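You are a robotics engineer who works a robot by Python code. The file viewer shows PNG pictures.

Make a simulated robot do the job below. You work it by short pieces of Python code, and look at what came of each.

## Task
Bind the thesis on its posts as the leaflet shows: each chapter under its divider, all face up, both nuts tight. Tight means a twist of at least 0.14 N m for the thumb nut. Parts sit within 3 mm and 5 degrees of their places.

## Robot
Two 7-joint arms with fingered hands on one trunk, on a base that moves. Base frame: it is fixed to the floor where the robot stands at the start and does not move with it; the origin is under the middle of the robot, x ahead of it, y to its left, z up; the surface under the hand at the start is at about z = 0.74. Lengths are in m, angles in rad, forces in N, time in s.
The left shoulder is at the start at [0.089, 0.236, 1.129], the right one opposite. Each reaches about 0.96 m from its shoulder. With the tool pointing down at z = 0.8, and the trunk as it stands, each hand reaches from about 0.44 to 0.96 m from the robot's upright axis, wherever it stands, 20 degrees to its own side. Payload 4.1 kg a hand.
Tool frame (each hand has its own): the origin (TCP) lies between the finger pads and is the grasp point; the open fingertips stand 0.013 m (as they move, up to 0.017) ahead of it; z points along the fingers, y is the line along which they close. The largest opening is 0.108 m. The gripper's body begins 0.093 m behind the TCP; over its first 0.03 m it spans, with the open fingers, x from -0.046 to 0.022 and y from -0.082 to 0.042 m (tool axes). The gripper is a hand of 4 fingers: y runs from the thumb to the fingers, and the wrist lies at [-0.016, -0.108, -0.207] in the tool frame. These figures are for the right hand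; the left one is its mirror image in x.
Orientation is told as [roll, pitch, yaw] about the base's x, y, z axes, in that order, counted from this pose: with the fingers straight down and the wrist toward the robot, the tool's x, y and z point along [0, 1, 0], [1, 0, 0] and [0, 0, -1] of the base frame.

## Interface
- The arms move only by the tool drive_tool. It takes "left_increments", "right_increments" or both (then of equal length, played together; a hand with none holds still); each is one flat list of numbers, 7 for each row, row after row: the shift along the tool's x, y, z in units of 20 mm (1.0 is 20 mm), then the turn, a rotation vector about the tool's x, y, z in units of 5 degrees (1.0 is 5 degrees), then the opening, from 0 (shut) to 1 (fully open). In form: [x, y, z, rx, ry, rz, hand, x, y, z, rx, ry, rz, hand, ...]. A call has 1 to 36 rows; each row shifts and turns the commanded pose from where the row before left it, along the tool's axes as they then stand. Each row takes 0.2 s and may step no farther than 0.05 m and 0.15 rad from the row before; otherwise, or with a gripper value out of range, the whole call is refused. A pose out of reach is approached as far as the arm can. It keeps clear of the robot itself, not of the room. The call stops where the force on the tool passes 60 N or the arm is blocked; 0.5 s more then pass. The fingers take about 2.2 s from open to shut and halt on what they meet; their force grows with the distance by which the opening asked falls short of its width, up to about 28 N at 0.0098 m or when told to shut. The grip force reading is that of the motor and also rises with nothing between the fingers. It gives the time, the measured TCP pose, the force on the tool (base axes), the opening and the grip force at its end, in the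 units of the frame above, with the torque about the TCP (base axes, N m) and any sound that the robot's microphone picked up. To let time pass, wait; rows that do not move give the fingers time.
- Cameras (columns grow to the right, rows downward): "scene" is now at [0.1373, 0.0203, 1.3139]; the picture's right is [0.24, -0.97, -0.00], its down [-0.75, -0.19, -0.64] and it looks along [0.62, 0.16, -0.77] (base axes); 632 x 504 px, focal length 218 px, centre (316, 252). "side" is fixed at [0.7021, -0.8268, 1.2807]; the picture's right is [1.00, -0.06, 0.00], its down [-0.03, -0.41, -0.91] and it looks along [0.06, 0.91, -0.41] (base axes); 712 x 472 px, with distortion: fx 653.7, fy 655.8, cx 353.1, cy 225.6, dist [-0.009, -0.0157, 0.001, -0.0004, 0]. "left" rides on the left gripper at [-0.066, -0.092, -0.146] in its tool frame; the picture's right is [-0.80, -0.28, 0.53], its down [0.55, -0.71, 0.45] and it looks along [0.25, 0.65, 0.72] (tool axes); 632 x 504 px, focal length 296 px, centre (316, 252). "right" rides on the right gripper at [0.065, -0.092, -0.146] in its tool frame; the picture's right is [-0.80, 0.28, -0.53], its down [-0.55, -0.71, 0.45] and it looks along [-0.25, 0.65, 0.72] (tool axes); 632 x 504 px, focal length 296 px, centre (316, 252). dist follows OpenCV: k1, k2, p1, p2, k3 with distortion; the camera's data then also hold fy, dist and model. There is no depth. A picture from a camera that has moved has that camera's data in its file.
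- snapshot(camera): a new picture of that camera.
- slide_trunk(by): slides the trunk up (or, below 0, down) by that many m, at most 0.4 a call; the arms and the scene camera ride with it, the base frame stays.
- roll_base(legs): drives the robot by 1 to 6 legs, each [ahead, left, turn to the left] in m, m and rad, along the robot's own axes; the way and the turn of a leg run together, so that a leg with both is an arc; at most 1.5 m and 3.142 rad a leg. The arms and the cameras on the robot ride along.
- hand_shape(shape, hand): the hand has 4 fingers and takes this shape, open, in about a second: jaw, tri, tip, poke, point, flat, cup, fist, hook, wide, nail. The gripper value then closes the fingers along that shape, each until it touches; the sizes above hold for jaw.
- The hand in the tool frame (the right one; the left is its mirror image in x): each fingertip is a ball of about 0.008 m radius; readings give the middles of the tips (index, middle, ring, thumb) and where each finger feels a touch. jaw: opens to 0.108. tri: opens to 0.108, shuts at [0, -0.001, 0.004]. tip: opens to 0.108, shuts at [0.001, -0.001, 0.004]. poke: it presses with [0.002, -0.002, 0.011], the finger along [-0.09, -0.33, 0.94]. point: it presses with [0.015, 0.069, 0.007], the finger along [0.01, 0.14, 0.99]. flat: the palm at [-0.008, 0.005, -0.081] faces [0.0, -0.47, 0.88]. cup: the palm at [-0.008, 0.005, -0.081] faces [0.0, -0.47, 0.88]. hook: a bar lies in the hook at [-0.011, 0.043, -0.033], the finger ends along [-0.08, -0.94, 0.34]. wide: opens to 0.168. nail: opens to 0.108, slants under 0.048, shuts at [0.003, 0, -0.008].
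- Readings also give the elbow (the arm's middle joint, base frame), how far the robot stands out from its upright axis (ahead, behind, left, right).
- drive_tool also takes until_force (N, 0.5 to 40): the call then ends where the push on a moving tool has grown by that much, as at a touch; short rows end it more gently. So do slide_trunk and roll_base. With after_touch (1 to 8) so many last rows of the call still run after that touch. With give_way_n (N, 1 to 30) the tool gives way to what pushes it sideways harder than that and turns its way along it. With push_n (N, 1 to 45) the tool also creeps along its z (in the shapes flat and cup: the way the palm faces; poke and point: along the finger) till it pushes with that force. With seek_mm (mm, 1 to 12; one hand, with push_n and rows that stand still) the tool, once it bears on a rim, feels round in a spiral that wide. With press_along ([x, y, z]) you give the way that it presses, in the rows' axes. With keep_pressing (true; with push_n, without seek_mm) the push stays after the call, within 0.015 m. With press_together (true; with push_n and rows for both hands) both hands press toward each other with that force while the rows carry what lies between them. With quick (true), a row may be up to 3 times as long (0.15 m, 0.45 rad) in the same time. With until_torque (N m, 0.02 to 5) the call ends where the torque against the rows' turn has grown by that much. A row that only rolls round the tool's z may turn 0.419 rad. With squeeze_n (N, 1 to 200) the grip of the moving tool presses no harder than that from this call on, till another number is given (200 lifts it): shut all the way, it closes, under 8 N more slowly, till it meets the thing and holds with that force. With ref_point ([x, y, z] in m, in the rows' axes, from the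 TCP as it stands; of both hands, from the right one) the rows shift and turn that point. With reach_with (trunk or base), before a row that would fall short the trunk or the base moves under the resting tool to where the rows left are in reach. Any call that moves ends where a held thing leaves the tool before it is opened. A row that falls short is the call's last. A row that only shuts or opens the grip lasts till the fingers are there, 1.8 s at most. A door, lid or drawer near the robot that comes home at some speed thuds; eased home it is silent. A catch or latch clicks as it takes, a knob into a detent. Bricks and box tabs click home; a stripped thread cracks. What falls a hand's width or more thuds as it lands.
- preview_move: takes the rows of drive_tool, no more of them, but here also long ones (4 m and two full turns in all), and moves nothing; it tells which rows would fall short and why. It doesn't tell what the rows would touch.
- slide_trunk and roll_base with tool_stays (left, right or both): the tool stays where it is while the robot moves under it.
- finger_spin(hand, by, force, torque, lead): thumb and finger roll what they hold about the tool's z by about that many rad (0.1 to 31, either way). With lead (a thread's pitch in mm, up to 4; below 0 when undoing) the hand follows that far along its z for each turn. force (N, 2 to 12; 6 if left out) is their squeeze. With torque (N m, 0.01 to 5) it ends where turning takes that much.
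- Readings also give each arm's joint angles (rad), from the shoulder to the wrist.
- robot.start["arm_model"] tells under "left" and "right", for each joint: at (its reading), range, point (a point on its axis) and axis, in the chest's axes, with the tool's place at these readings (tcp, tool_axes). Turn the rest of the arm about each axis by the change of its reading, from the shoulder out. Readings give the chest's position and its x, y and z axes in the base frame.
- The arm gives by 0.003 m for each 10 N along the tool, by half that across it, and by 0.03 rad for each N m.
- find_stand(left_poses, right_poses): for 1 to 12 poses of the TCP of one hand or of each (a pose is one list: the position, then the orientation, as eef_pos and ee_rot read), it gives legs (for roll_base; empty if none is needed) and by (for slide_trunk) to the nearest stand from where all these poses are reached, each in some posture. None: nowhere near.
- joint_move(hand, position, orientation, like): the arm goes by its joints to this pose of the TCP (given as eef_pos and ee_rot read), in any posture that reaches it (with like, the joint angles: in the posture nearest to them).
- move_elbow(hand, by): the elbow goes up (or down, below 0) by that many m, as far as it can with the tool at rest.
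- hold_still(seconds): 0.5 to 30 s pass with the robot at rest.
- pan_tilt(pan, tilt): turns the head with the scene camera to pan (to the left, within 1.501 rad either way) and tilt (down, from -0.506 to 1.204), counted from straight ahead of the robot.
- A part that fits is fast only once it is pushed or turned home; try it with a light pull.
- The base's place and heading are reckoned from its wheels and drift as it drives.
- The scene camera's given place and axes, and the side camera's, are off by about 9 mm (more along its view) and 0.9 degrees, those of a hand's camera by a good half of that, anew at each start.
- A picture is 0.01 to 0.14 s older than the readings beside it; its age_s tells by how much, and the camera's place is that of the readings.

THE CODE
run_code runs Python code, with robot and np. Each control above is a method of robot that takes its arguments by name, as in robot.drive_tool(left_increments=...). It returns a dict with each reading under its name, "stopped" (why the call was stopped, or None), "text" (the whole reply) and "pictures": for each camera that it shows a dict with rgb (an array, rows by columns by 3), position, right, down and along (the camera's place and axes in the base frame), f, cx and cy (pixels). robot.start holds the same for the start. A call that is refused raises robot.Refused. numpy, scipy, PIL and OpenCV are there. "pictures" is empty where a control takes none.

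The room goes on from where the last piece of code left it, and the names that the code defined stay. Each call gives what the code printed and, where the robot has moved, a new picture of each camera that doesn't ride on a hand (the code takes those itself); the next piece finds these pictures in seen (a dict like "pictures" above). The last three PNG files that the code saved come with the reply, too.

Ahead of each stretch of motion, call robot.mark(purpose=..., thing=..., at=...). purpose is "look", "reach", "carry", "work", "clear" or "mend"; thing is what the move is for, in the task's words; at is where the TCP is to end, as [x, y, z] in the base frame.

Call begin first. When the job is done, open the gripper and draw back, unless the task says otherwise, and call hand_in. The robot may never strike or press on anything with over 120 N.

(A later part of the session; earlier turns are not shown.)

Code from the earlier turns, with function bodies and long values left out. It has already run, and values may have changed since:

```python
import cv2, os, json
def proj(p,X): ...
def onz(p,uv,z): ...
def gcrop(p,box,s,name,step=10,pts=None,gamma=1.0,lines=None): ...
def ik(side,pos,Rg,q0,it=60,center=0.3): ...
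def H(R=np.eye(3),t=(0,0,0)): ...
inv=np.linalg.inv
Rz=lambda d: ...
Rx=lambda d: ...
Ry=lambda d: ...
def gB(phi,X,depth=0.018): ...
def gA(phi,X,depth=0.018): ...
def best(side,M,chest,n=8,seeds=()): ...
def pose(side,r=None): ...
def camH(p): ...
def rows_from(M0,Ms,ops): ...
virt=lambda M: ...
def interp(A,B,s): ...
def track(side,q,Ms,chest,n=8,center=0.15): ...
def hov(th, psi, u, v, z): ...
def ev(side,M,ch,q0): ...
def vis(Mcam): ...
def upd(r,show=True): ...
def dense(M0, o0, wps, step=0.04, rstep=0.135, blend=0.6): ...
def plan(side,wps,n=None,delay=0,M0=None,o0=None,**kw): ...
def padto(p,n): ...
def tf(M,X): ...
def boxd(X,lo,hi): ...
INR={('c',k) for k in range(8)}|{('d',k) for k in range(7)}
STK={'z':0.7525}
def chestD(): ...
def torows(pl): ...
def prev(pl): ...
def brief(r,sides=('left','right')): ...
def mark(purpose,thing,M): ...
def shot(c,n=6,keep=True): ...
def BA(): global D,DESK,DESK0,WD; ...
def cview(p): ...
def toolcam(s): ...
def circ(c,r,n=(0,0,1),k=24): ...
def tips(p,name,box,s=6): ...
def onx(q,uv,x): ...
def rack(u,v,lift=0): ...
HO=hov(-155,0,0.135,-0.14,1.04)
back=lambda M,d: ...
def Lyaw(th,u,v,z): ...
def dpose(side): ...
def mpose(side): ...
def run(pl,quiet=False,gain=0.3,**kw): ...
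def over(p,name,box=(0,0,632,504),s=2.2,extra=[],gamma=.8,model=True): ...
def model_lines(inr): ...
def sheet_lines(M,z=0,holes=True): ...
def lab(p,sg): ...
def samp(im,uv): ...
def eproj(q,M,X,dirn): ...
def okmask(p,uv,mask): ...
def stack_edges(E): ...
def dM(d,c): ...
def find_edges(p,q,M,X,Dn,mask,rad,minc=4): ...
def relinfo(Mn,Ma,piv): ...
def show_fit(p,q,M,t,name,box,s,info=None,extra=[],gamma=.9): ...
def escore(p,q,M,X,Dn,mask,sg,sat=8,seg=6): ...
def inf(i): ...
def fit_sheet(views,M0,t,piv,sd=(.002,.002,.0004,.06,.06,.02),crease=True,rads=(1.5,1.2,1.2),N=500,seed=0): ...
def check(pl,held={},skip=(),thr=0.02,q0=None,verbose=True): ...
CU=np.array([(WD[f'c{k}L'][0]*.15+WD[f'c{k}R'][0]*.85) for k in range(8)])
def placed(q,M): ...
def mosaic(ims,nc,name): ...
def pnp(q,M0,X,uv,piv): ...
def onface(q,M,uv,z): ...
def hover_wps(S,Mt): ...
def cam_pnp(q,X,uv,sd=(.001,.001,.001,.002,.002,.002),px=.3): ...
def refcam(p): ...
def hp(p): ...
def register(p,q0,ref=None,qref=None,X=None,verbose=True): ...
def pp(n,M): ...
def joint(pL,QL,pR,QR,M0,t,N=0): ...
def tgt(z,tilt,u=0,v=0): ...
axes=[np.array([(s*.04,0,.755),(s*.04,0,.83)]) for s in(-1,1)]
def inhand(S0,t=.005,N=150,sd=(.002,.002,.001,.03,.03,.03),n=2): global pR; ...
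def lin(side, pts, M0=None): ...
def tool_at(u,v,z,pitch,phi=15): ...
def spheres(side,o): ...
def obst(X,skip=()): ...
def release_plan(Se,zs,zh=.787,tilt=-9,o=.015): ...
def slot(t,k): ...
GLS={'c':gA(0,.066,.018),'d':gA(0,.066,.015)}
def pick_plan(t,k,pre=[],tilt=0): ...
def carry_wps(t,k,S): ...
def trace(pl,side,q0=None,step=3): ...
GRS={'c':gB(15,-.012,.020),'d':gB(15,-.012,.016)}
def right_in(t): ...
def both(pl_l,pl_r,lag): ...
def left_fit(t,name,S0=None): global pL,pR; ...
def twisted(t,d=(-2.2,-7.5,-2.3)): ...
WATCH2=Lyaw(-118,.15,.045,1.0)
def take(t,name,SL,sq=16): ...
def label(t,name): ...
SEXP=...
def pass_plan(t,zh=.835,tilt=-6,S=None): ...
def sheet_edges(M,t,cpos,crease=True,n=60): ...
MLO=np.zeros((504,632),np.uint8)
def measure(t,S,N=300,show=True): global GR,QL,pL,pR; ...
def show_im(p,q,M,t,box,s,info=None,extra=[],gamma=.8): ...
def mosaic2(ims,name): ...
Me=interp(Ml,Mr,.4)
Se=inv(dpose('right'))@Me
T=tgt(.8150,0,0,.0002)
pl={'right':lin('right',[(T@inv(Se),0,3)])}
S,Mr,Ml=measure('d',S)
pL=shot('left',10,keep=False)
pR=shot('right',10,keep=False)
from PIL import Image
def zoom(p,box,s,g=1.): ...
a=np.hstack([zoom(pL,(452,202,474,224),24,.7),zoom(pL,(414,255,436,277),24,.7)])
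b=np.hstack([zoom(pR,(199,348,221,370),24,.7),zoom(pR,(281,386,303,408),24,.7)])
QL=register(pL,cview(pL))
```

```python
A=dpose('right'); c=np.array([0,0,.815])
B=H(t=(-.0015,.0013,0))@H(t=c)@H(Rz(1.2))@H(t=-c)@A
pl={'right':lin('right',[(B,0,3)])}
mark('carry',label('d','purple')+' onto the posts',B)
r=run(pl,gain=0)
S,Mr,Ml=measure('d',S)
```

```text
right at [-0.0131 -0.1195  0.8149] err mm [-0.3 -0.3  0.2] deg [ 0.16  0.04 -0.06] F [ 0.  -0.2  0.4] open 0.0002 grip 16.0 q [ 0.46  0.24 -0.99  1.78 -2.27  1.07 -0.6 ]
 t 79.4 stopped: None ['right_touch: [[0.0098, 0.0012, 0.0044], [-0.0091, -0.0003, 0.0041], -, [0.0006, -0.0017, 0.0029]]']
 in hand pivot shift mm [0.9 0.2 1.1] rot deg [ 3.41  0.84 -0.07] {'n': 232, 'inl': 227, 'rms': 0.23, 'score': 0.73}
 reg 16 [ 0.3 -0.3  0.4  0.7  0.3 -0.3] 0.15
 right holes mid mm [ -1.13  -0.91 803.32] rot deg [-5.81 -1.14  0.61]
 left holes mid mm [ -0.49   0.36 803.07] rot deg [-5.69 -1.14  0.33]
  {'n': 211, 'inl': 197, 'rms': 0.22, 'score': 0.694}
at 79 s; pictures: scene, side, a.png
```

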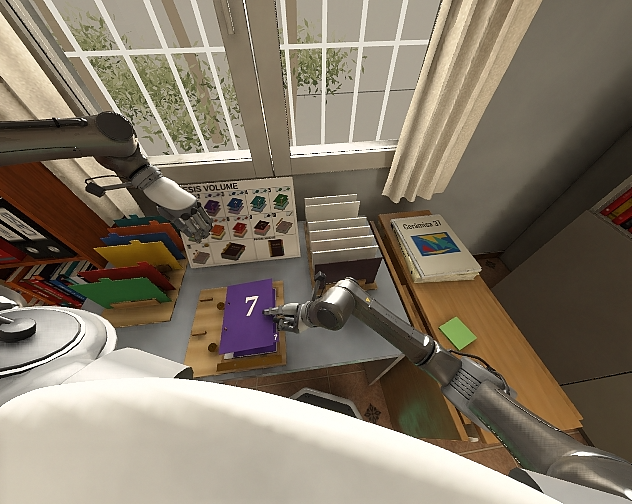

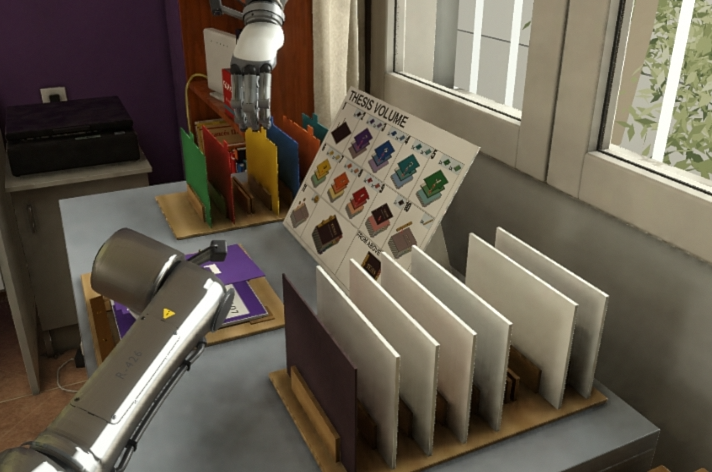

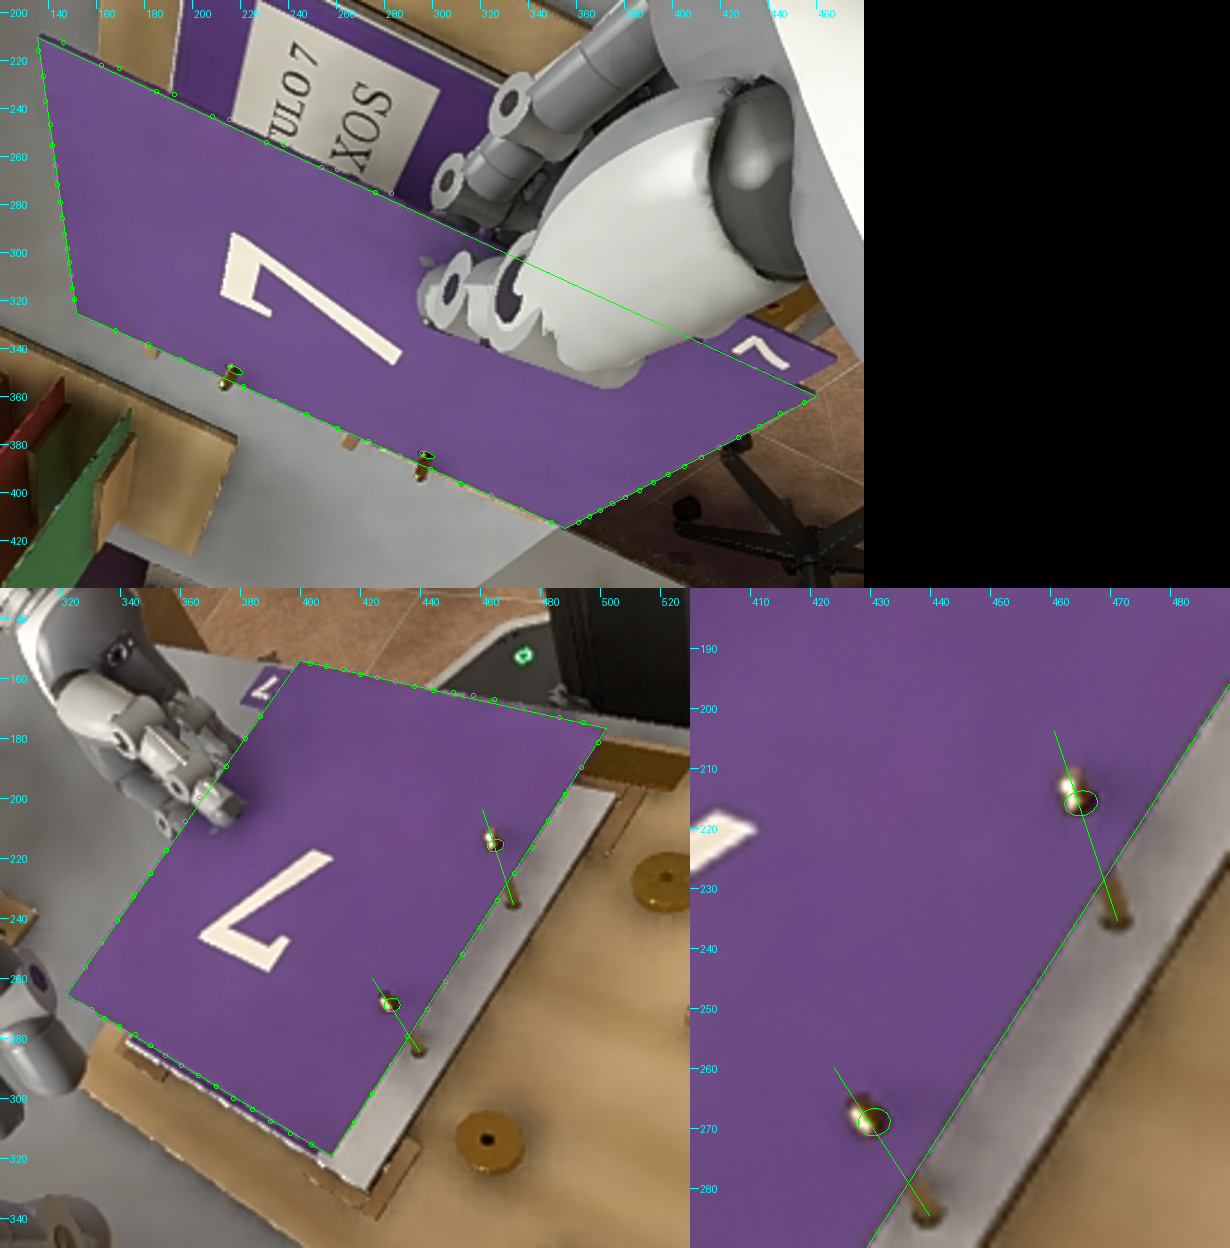

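```python
Me=interp(Ml,Mr,.4); Se=inv(dpose('right'))@Me
rp=release_plan(Se,STK['z']); pl={'right':rp}
check(pl); print([ (m[:3,3]).round(4).tolist() for m,o in rp])
mark('carry',label('d','purple')+' down the posts',rp[10][0])
r=run({'right':rp[:11]})
pL=shot('left',2,keep=False); pR=shot('right',2,keep=False)
a=gcrop(pL,(280,110,560,360),3,None,20); b=gcrop(pR,(60,130,520,504),2,None,20)
o=Image.new('RGB',(a.width+b.width,max(a.height,b.height))); o.paste(a,(0,0)); o.paste(b,(a.width,0)); o.save('a.png')
```

```text
rows 16 near: {'right board': (18, 10), 'right stack': (10, 10)} [('right', 'margin 0.37 err 0.0000')]
[[-0.0128, -0.1188, 0.8124], [-0.0128, -0.1185, 0.8101], [-0.0128, -0.1182, 0.8078], [-0.0129, -0.1178, 0.8055], [-0.0129, -0.1178, 0.8055], [-0.0129, -0.118, 0.8036], [-0.0129, -0.1182, 0.8016], [-0.0129, -0.1184, 0.7997], [-0.0129, -0.1185, 0.7965], [-0.0129, -0.1187, 0.7933], [-0.0129, -0.1188, 0.7901], [-0.0129, -0.1288, 0.7908], [-0.0129, -0.1388, 0.7914], [-0.0129, -0.1488, 0.7921], [-0.0184, -0.1653, 0.813], [-0.0229, -0.1788, 0.8301]]
   right at [-0.0114 -0.12    0.7904] err mm [ 1.5 -1.2  0.3] deg [ 0.08 -0.07  0.24] F [0.4 0.  0. ] open 0.0159 grip 0.0 q [ 0.78  0.1  -1.2   1.76 -2.49  1.52 -0.22]
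 t 83.0 stopped: None []
at 83 s; pictures: scene, side, a.png
```

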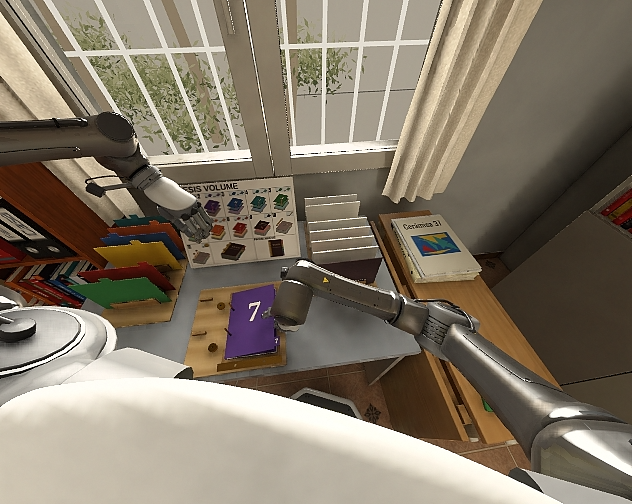

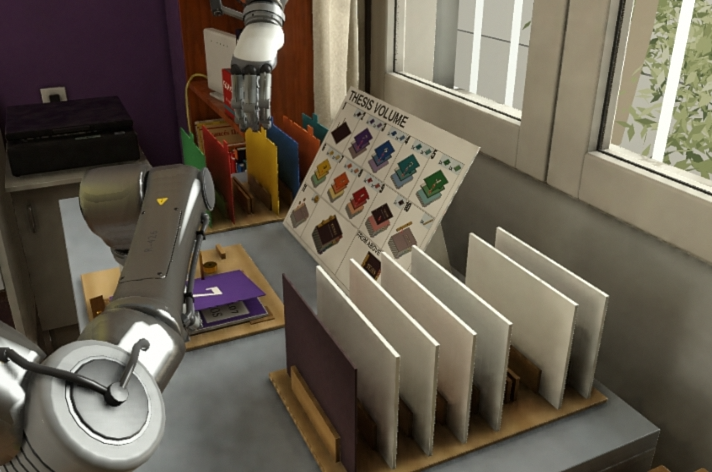

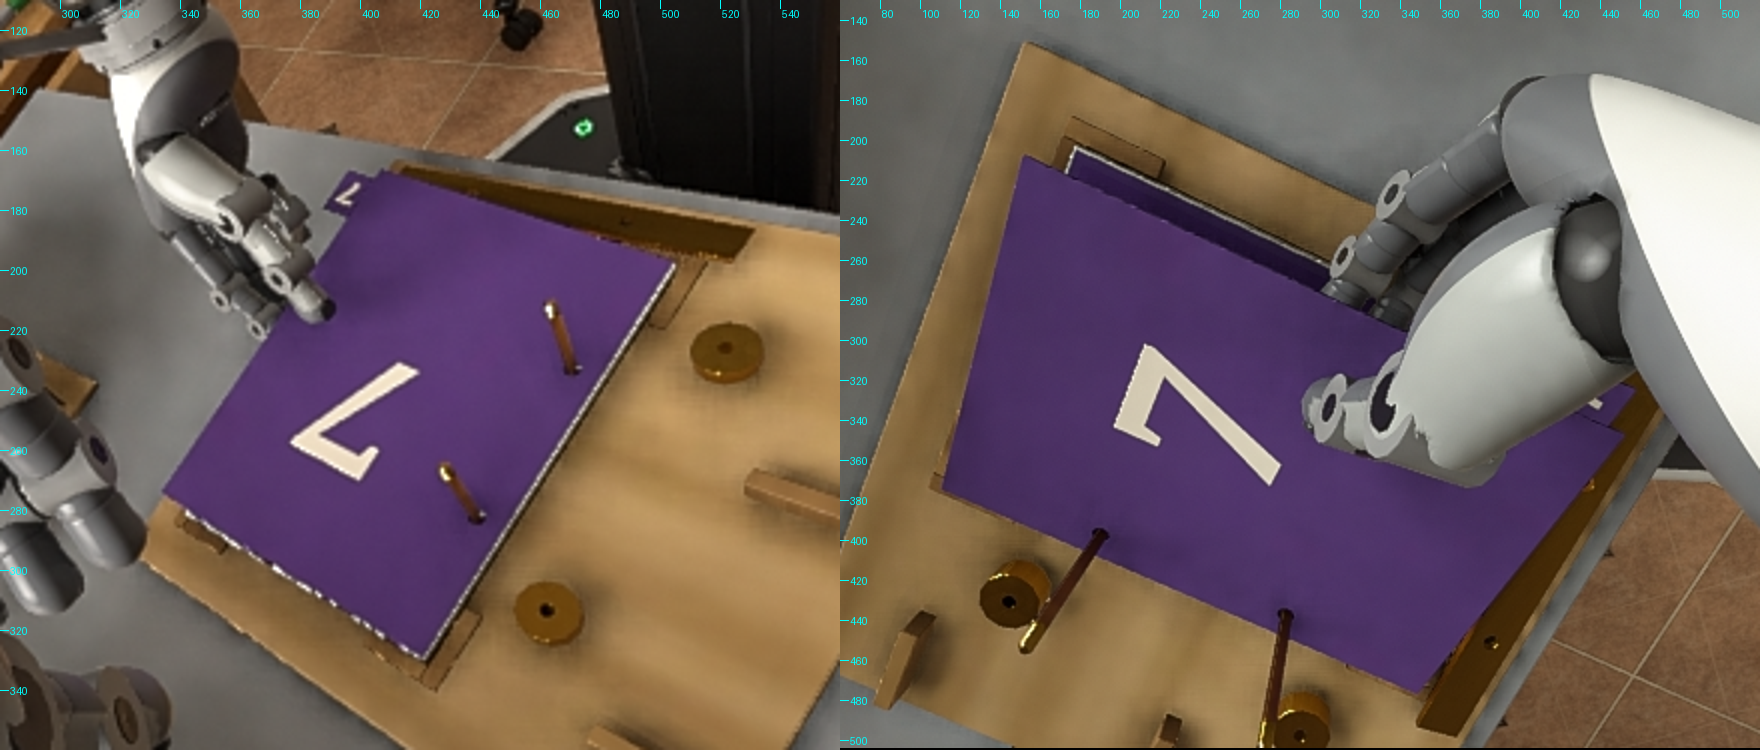

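```python
print(WATCH2[:3,3], (rack(*slot('c',2))@GLS['c'])[:3,3])
def cpre(k):
    u=CU[k]
    return [(Lyaw(-85,.13,-.04,1.02),.02),(Lyaw(-35,.1+.45*(u-.03),-.27,1.01),.018)]
lp=pick_plan('c',2,pre=cpre(2))
pl={'left':lp,'right':rp[11:]}
check(pl,thr=.05); prev(pl); trace(pl,'left')
```

```text
[0.15  0.045 1.   ] [ 0.1779 -0.4445  0.8783]
 rows 22 near: {'left c0': (43, 20), 'left c3': (10, 19), 'left c2': (-4, 21), 'left c4': (47, 20), 'left c1': (6, 20), 'right desk': (25, 0), 'right board': (19, 0), 'right stack': (11, 0), 'hands ': (33, 20)} [('left', 'margin 0.05 err 0.0000'), ('right', 'margin 0.40 err 0.0000')]
 preview: ['every row is in reach']
0 [ 0.94  1.77 -1.05  2.01  2.38 -1.15 -1.37] 0.0 [-0.06  0.32  1.31]
3 [ 0.96  1.83 -1.06  2.25  2.2  -0.83 -0.84] 0.0 [-0.07  0.32  1.33]
6 [ 0.98  1.7  -1.1   2.45  1.46 -0.68  0.2 ] 0.0 [-0.03  0.31  1.3 ]
9 [ 1.03  1.32 -1.12  2.44  0.91 -1.09  1.03] 0.0 [0.06 0.23 1.22]
12 [ 1.16  0.9  -1.21  2.26  0.73 -1.52  1.51] 0.0 [0.12 0.08 1.17]
15 [ 1.26  0.52 -1.31  1.89  0.71 -1.75  1.86] 0.0 [ 0.12 -0.07  1.14]
18 [ 1.23  0.43 -1.42  1.75  0.65 -1.68  1.95] 0.0 [ 0.11 -0.09  1.12]
21 [ 1.23  0.43 -1.45  1.73  0.65 -1.65  1.97] 0.0 [ 0.11 -0.09  1.12]
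at 83 s; pictures: scene, side
```

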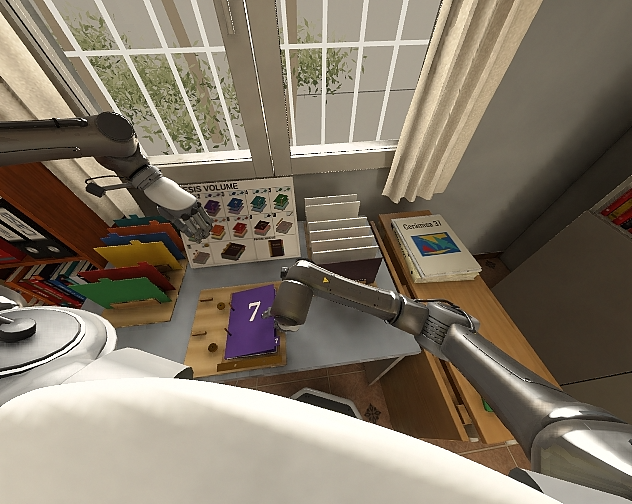

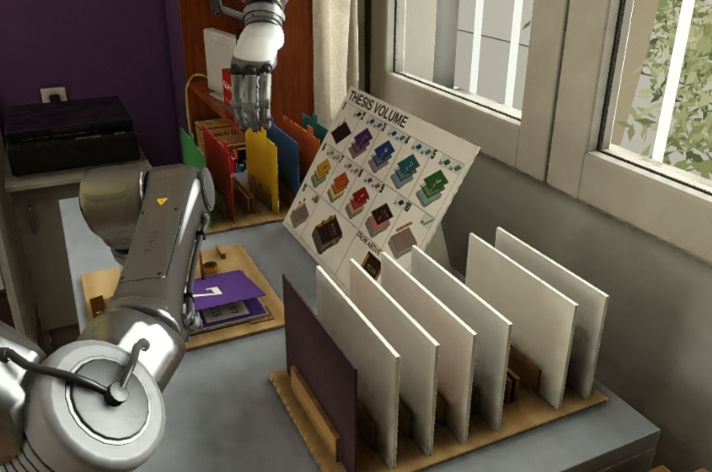

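```python
mark('clear',label('d','purple'),rp[-1][0])
r=run({'right':rp[11:]})
STK['z']+=.002; STK['n']+=1
def seat(th,show=True):
    global pL,QL
    pL=shot('left',3,keep=False); QL=register(pL,cview(pL))
    M0=tgt(STK['z']-th/2,0)
    Ml,i2=fit_sheet([(pL,QL,MLO)],M0,th,np.array([0,-.04,0]),sd=(.001,.001,.0007,.004,.004,.005),N=200); pp(' seat',Ml); print(' ',inf(i2))
    pR=shot('right',2,keep=False)
    a=show_im(pL,QL,Ml,th,(300,130,560,360),3.5,None,axes); b=gcrop(pR,(60,130,520,504),2,None,20)
    o=Image.new('RGB',(a.width+b.width,max(a.height,b.height))); o.paste(a,(0,0)); o.paste(b,(a.width,0)); o.save('a.png')
seat(.002)
```

```text
right at [-0.0231 -0.1792  0.8313] err mm [-0.2 -0.3  1.2] deg [ 0.08 -0.07  0.24] F [ 1.1 -0.2  0.2] open 0.023 grip 0.0 q [ 0.81  0.26 -1.14  1.95 -2.39  1.58 -0.21]
 t 84.5 stopped: None []
 reg 16 [ 0.5 -0.3  0.6  0.2 -0.1 -0.6] 0.23
 seat holes mid mm [ -1.27  -0.16 755.69] rot deg [ 0.19 -0.1   0.01]
  {'n': 222, 'inl': 218, 'rms': 0.19, 'score': 0.736}
at 85 s; pictures: scene, side, a.png
```

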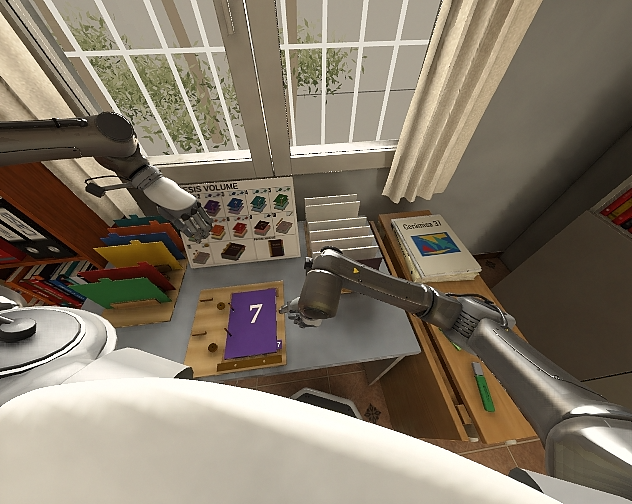

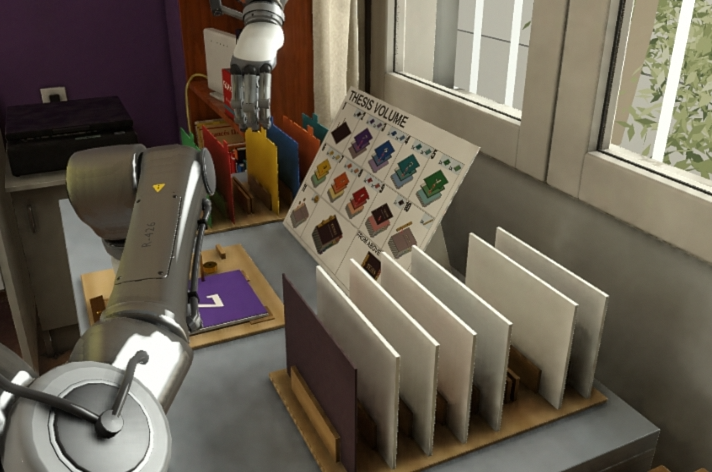

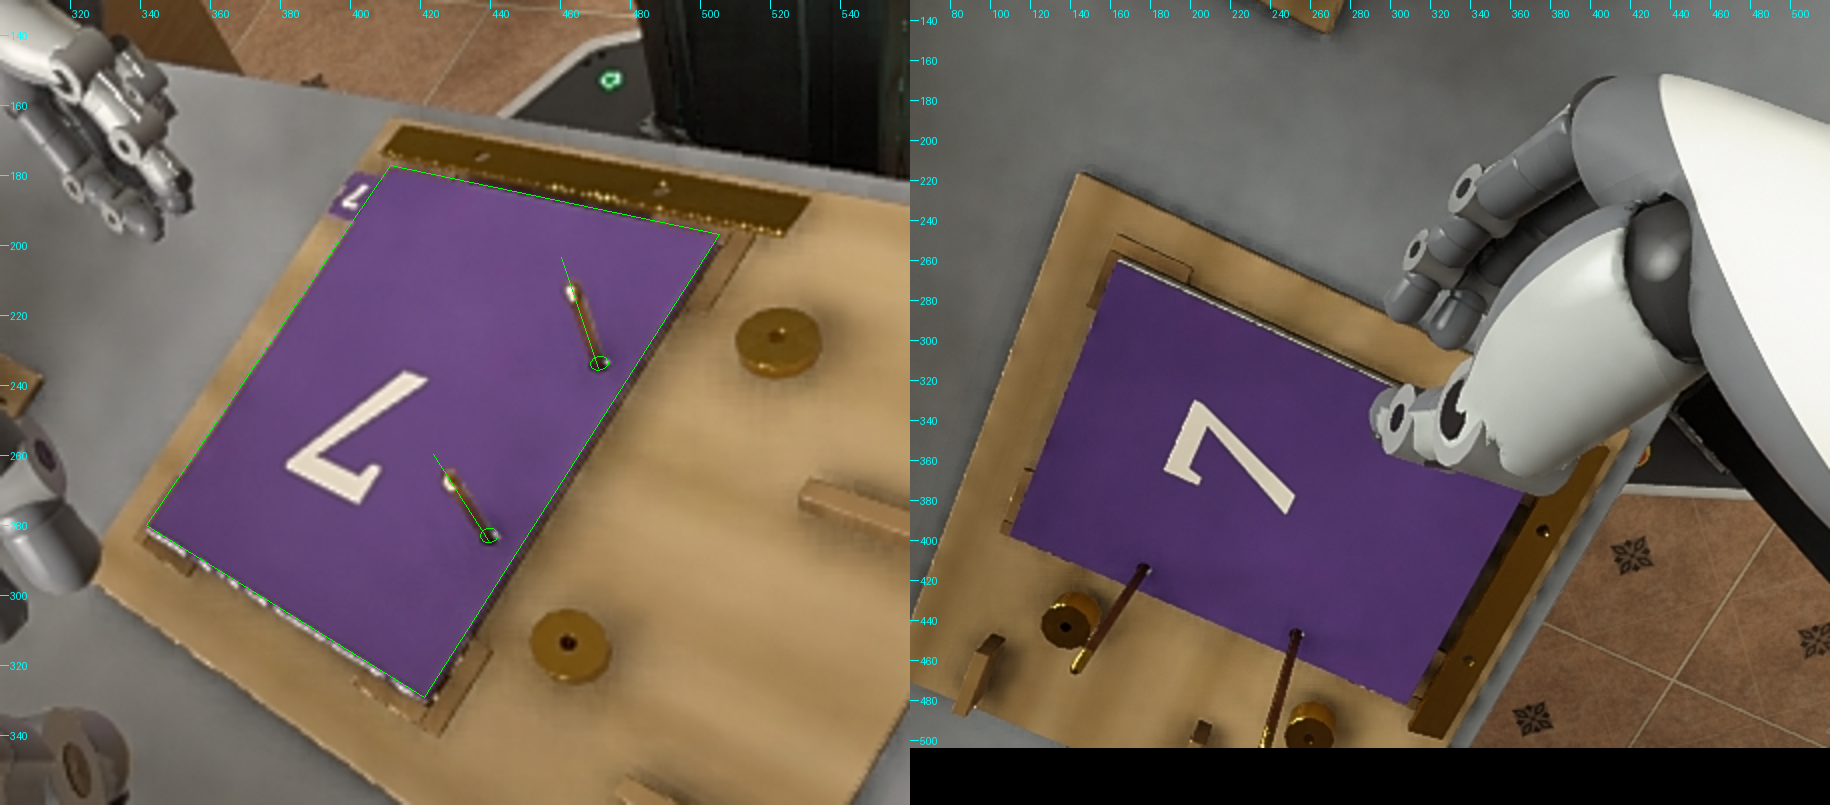

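```python
pl={'left':pick_plan('c',2,pre=cpre(2))}
check(pl,thr=.04)
mark('reach',label('c','blue'),pl['left'][-1][0])
r=run(pl,squeeze_n=22)
print(r['left_touch'] if 'left_touch' in r else None)
pL=shot('left',2,keep=False); Image.fromarray(pL['rgb']).resize((1264,1008),Image.BICUBIC).save('a.png')
```

```text
rows 22 near: {'left c3': (10, 19), 'left c2': (-4, 21), 'left c1': (6, 20), 'hands ': (32, 20)} [('left', 'margin 0.05 err 0.0000')]
   left at [ 0.1796 -0.4461  0.8775] err mm [ 1.7 -1.6 -0.8] deg [-0.23 -0.06 -0.13] F [-0.6  0.6  0.1] open 0.0005 grip 22.1 q [ 1.16  0.42 -1.38  1.74  0.58 -1.69  1.92]
 t 91.3 stopped: None ['left_touch: [[-0.0069, 0.0027, 0.0044], [0.0084, 0.0024, 0.0045], [0.0271, 0.0019, 0.0007], [-0.0002, -0.003, 0.0034]]']
[[-0.0069, 0.0027, 0.0044], [0.0084, 0.0024, 0.0045], [0.0271, 0.0019, 0.0007], [-0.0002, -0.003, 0.0034]]
at 91 s; pictures: scene, side, a.png
```

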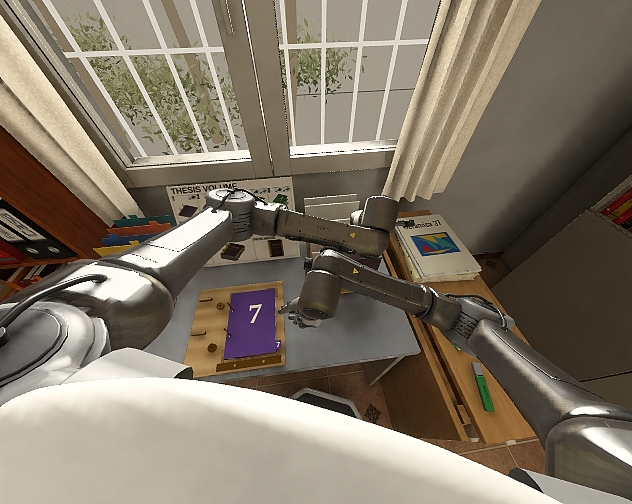

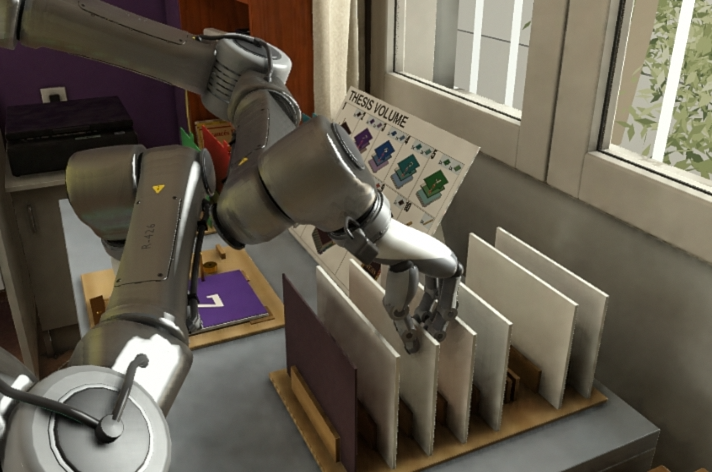

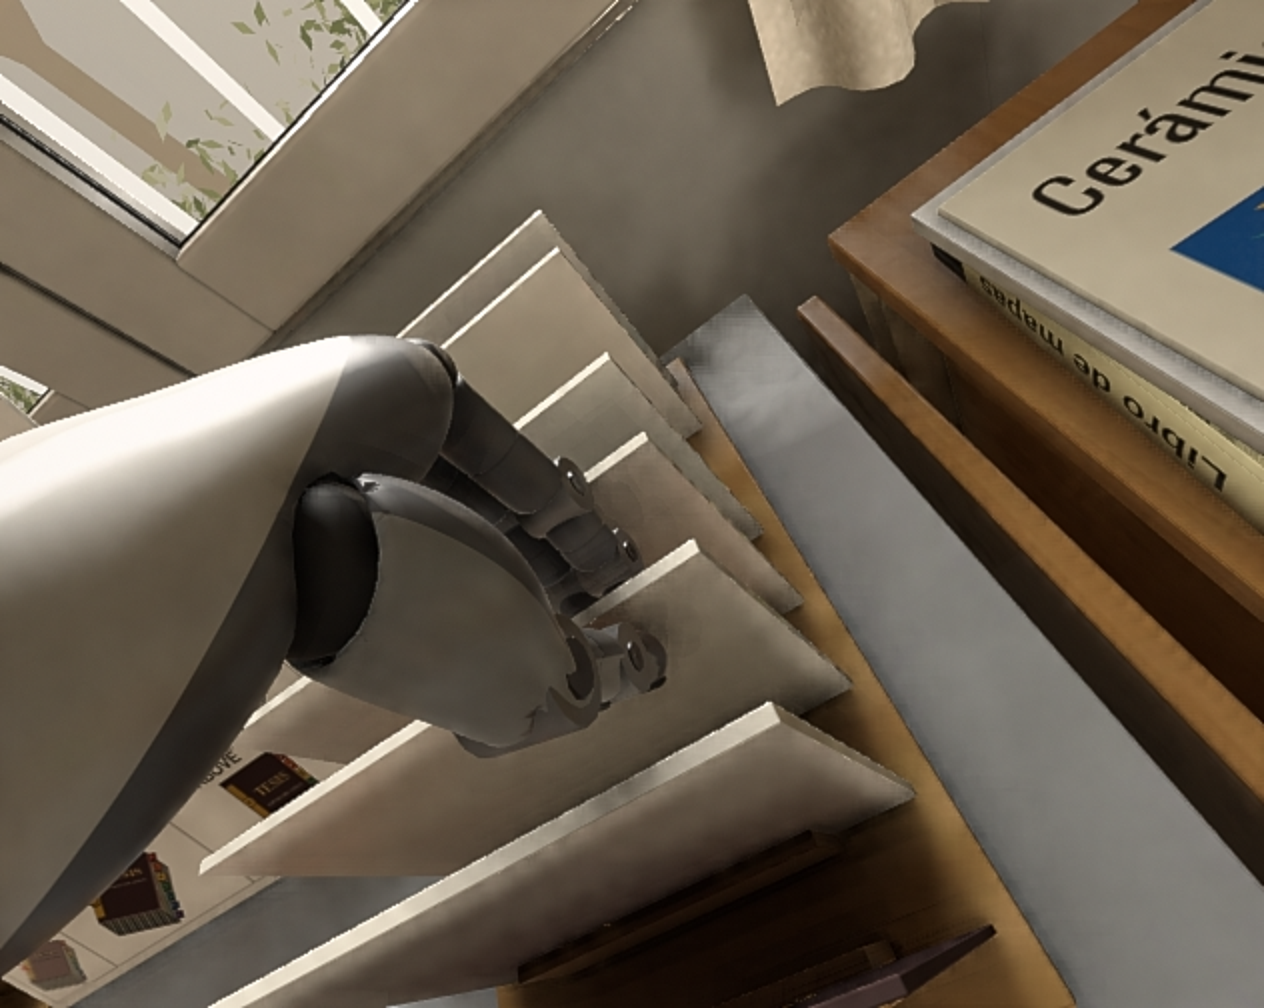

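```python
S0=twisted('c'); lp=plan('left',carry_wps('c',2,S0)); print(len(lp),len(right_in('c')), HO[:3,3], (HO@inv(S0))[:3,3])
for lag in (3,6,9):
    pl=both(lp,right_in('c'),lag); check(pl,held={'left':inv(S0)},skip=('c2',),thr=.05)
```

```text
29 19 [ 0.135 -0.14   0.904] [ 0.1071 -0.0802  1.022 ]
 rows 32 near: {'left c0': (49, 0), 'left c3': (16, 0), 'left c1': (14, 0), 'left sheet desk': (5, 0), 'left sheet rackC': (-33, 0), 'left sheet c0': (41, 18), 'left sheet c3': (31, 25), 'left sheet c4': (37, 16), 'left sheet c1': (16, 4), 'hands ': (27, 0), 'left sheet right': (15, 29)} [('left', 'margin 0.17 err 0.0000'), ('right', 'margin 0.39 err 0.0000')]
 rows 35 near: {'left c0': (49, 0), 'left c3': (16, 0), 'left c1': (14, 0), 'left sheet desk': (5, 0), 'left sheet rackC': (-33, 0), 'left sheet c0': (41, 18), 'left sheet c3': (31, 25), 'left sheet c4': (37, 16), 'left sheet c1': (16, 4), 'hands ': (27, 0), 'left sheet right': (15, 32)} [('left', 'margin 0.17 err 0.0000'), ('right', 'margin 0.39 err 0.0000')]
 rows 38 near: {'left c0': (49, 0), 'left c3': (16, 0), 'left c1': (14, 0), 'left sheet desk': (5, 0), 'left sheet rackC': (-33, 0), 'left sheet c0': (41, 18), 'left sheet c3': (31, 25), 'left sheet c4': (37, 16), 'left sheet c1': (16, 4), 'hands ': (27, 0), 'left sheet right': (15, 35)} [('left', 'margin 0.17 err 0.0000'), ('right', 'margin 0.40 err 0.0000')]
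at 91 s; pictures: none, as the robot has not moved
```

```python
pl=both(lp,right_in('c'),3); prev(pl)
mark('carry',label('c','blue')+' to the right hand',pl['left'][-1][0])
r=run(pl); INR.discard(('c',2))
SL=left_fit('c','blue')
```

```text
preview: ['every row is in reach']
   left at [ 0.1046 -0.0799  1.0223] err mm [-2.5  0.3  0.3] deg [0.35 0.13 0.6 ] F [ 0.  -0.2 -1.5] open 0.0006 grip 21.5 q [ 1.09  1.42 -0.94  2.08  2.34 -1.54 -1.55]
   right at [ 0.1445 -0.1638  1.0642] err mm [-0.8 -1.7 -2.2] deg [-0.16  0.24 -0.15] F [ 0.5 -1.2 -0.6] open 0.0269 grip 0.0 q [ 1.51  0.33 -1.09  1.52 -1.86  1.09 -2.37]
 t 98.9 stopped: None ['left_touch: [[-0.0095, 0.0028, 0.0038], [0.0087, 0.0006, 0.0031], [0.0266, -0.0006, -0.0011], [-0.0008, -0.0035, 0.0027]]']
 left in hand pivot shift mm [-4.   0.6 -0.8] rot deg [-3.61 -6.4  -6.08] {'n': 200, 'inl': 192, 'rms': 0.23, 'score': 0.693}
at 99 s; pictures: scene, side, a.png, b.png
```

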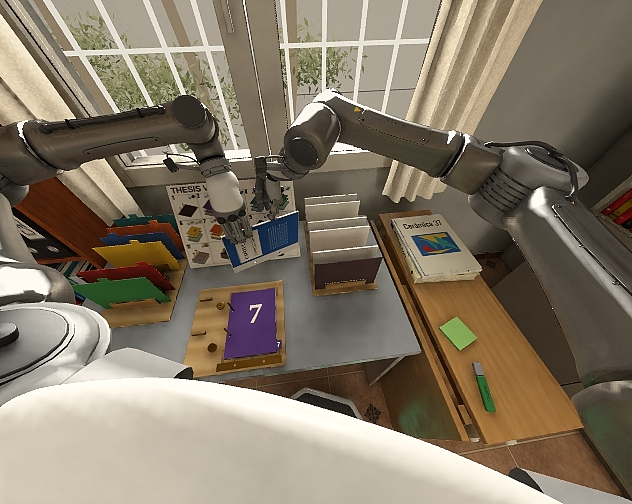

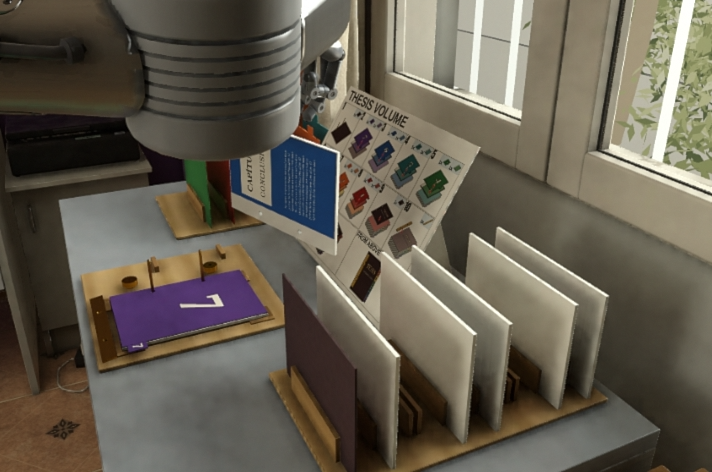

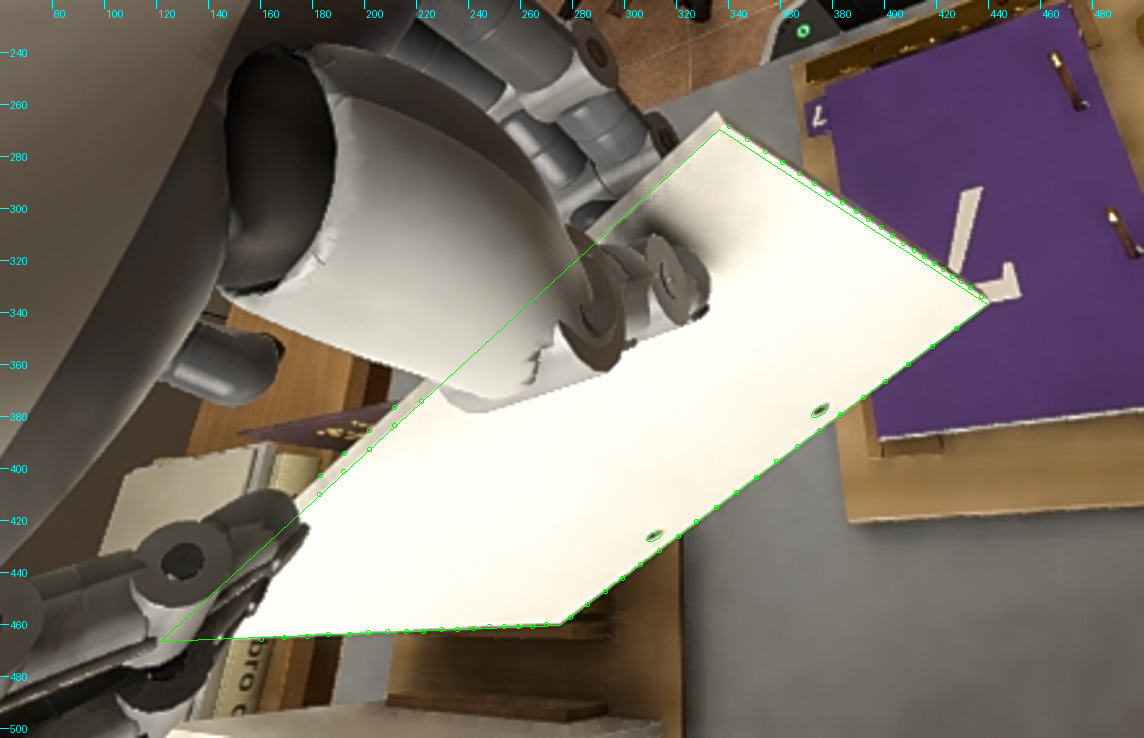

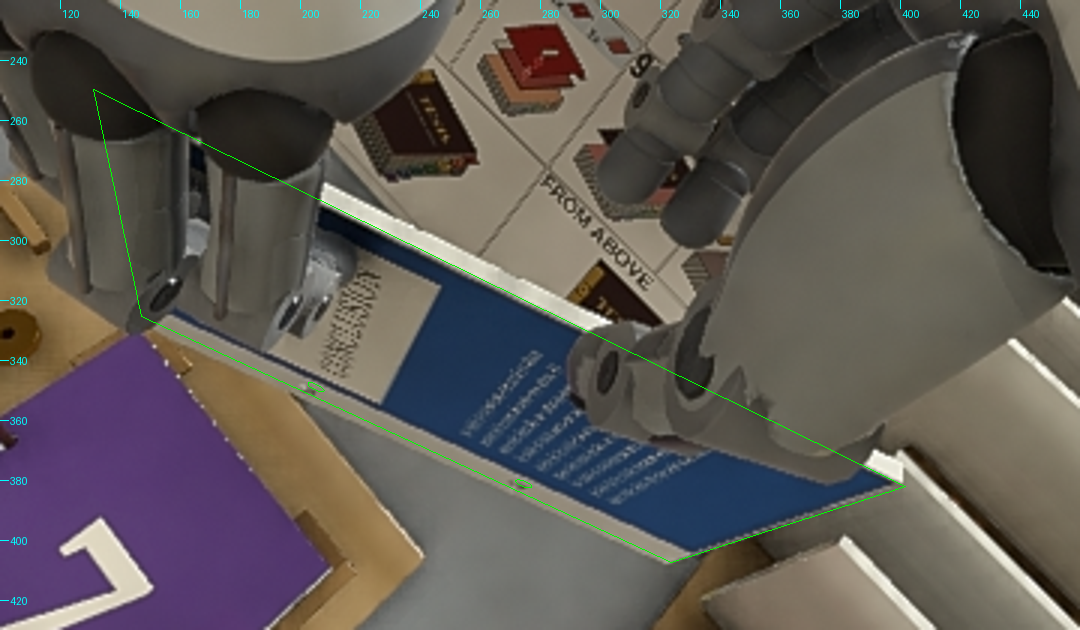

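```python
r=take('c','blue',SL,sq=16)
pl=pass_plan('c',zh=.832); check(pl,held={'right':inv(SEXP['c'])},thr=.03); print(relinfo(inv(GRS['c']),SEXP['c'],GRS['c'][:3,3]))
```

```text
right at [ 0.1403 -0.1562  1.0137] err mm [ 0.3 -1.5 -0.7] deg [-0.33 -0.23 -0.18] F [ 1.4  0.7 -0.2] open 0.0047 grip 15.8 q [ 1.4   0.32 -1.12  1.55 -1.96  1.   -2.32]
 t 101.8 stopped: None ['left_touch: [[-0.01, 0.0036, 0.0038], [0.0085, 0.0005, 0.0036], [0.0271, 0.0004, 0.0002], [-0.0012, -0.0027, 0.0029]]', 'right_touch: [[0.0104, -0.0006, 0.0041], [-0.0101, -0.0004, 0.0014], -, [-0.0001, -0.0044, 0.0014]]']
 rows 28 near: {'right sheet post-1': (19, 27), 'right sheet post1': (19, 27), 'right sheet left': (11, 1)} [('left', 'margin 0.41 err 0.0000'), ('right', 'margin 0.65 err 0.0000')]
pivot shift mm [-2.   3.   2.5] rot deg [-11.7   2.    2.5]
at 102 s; pictures: scene, side
```

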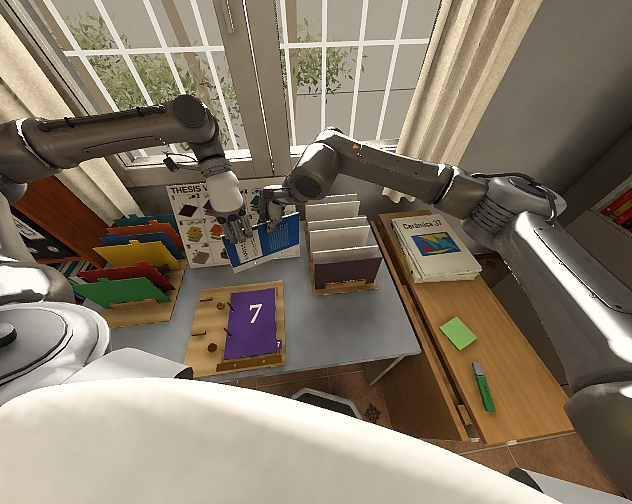

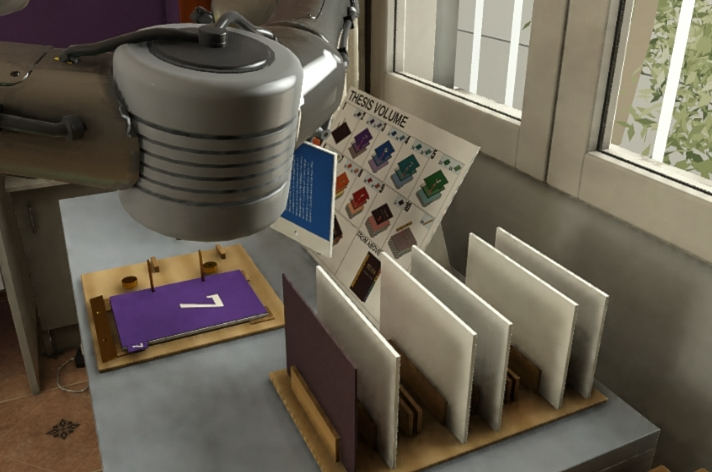

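```python
mark('carry',label('c','blue')+' over the posts',pl['right'][-1][0])
r=run(pl)
S,Mr,Ml=measure('c',SEXP['c'])
```

```text
left at [0.1506 0.0452 1.0004] err mm [0.6 0.2 0.4] deg [0.   0.13 0.01] F [ 1.  -0.4 -0.4] open 0.0192 grip 0.0 q [ 0.88  1.78 -0.99  2.    2.39 -1.18 -1.41]
   right at [-0.0101 -0.116   0.8403] err mm [-0.1  2.2 -1.1] deg [-0.03 -0.16 -0.12] F [-0.3  0.1 -0.1] open 0.0031 grip 16.0 q [ 0.41  0.28 -1.01  1.74 -2.05  0.8  -0.73]
 t 108.9 stopped: None ['right_touch: [[0.0098, -0.0005, 0.0049], [-0.0105, -0.0009, 0.0027], -, [0.0001, -0.0074, 0.0013]]']
 in hand pivot shift mm [1.2 0.9 4.7] rot deg [-10.91   2.42   1.02] {'n': 463, 'inl': 452, 'rms': 0.27, 'score': 0.74}
 reg 16 [ 1.2 -1.   0.8  1.   1.  -0.3] 0.27
 right holes mid mm [  6.1   -1.84 834.39] rot deg [-5.2   0.39 -1.51]
 left holes mid mm [  6.29  -2.74 833.29] rot deg [-4.93  0.08 -1.54]
  {'n': 418, 'inl': 312, 'rms': 0.41, 'score': 0.723}
at 109 s; pictures: scene, side, a.png
```

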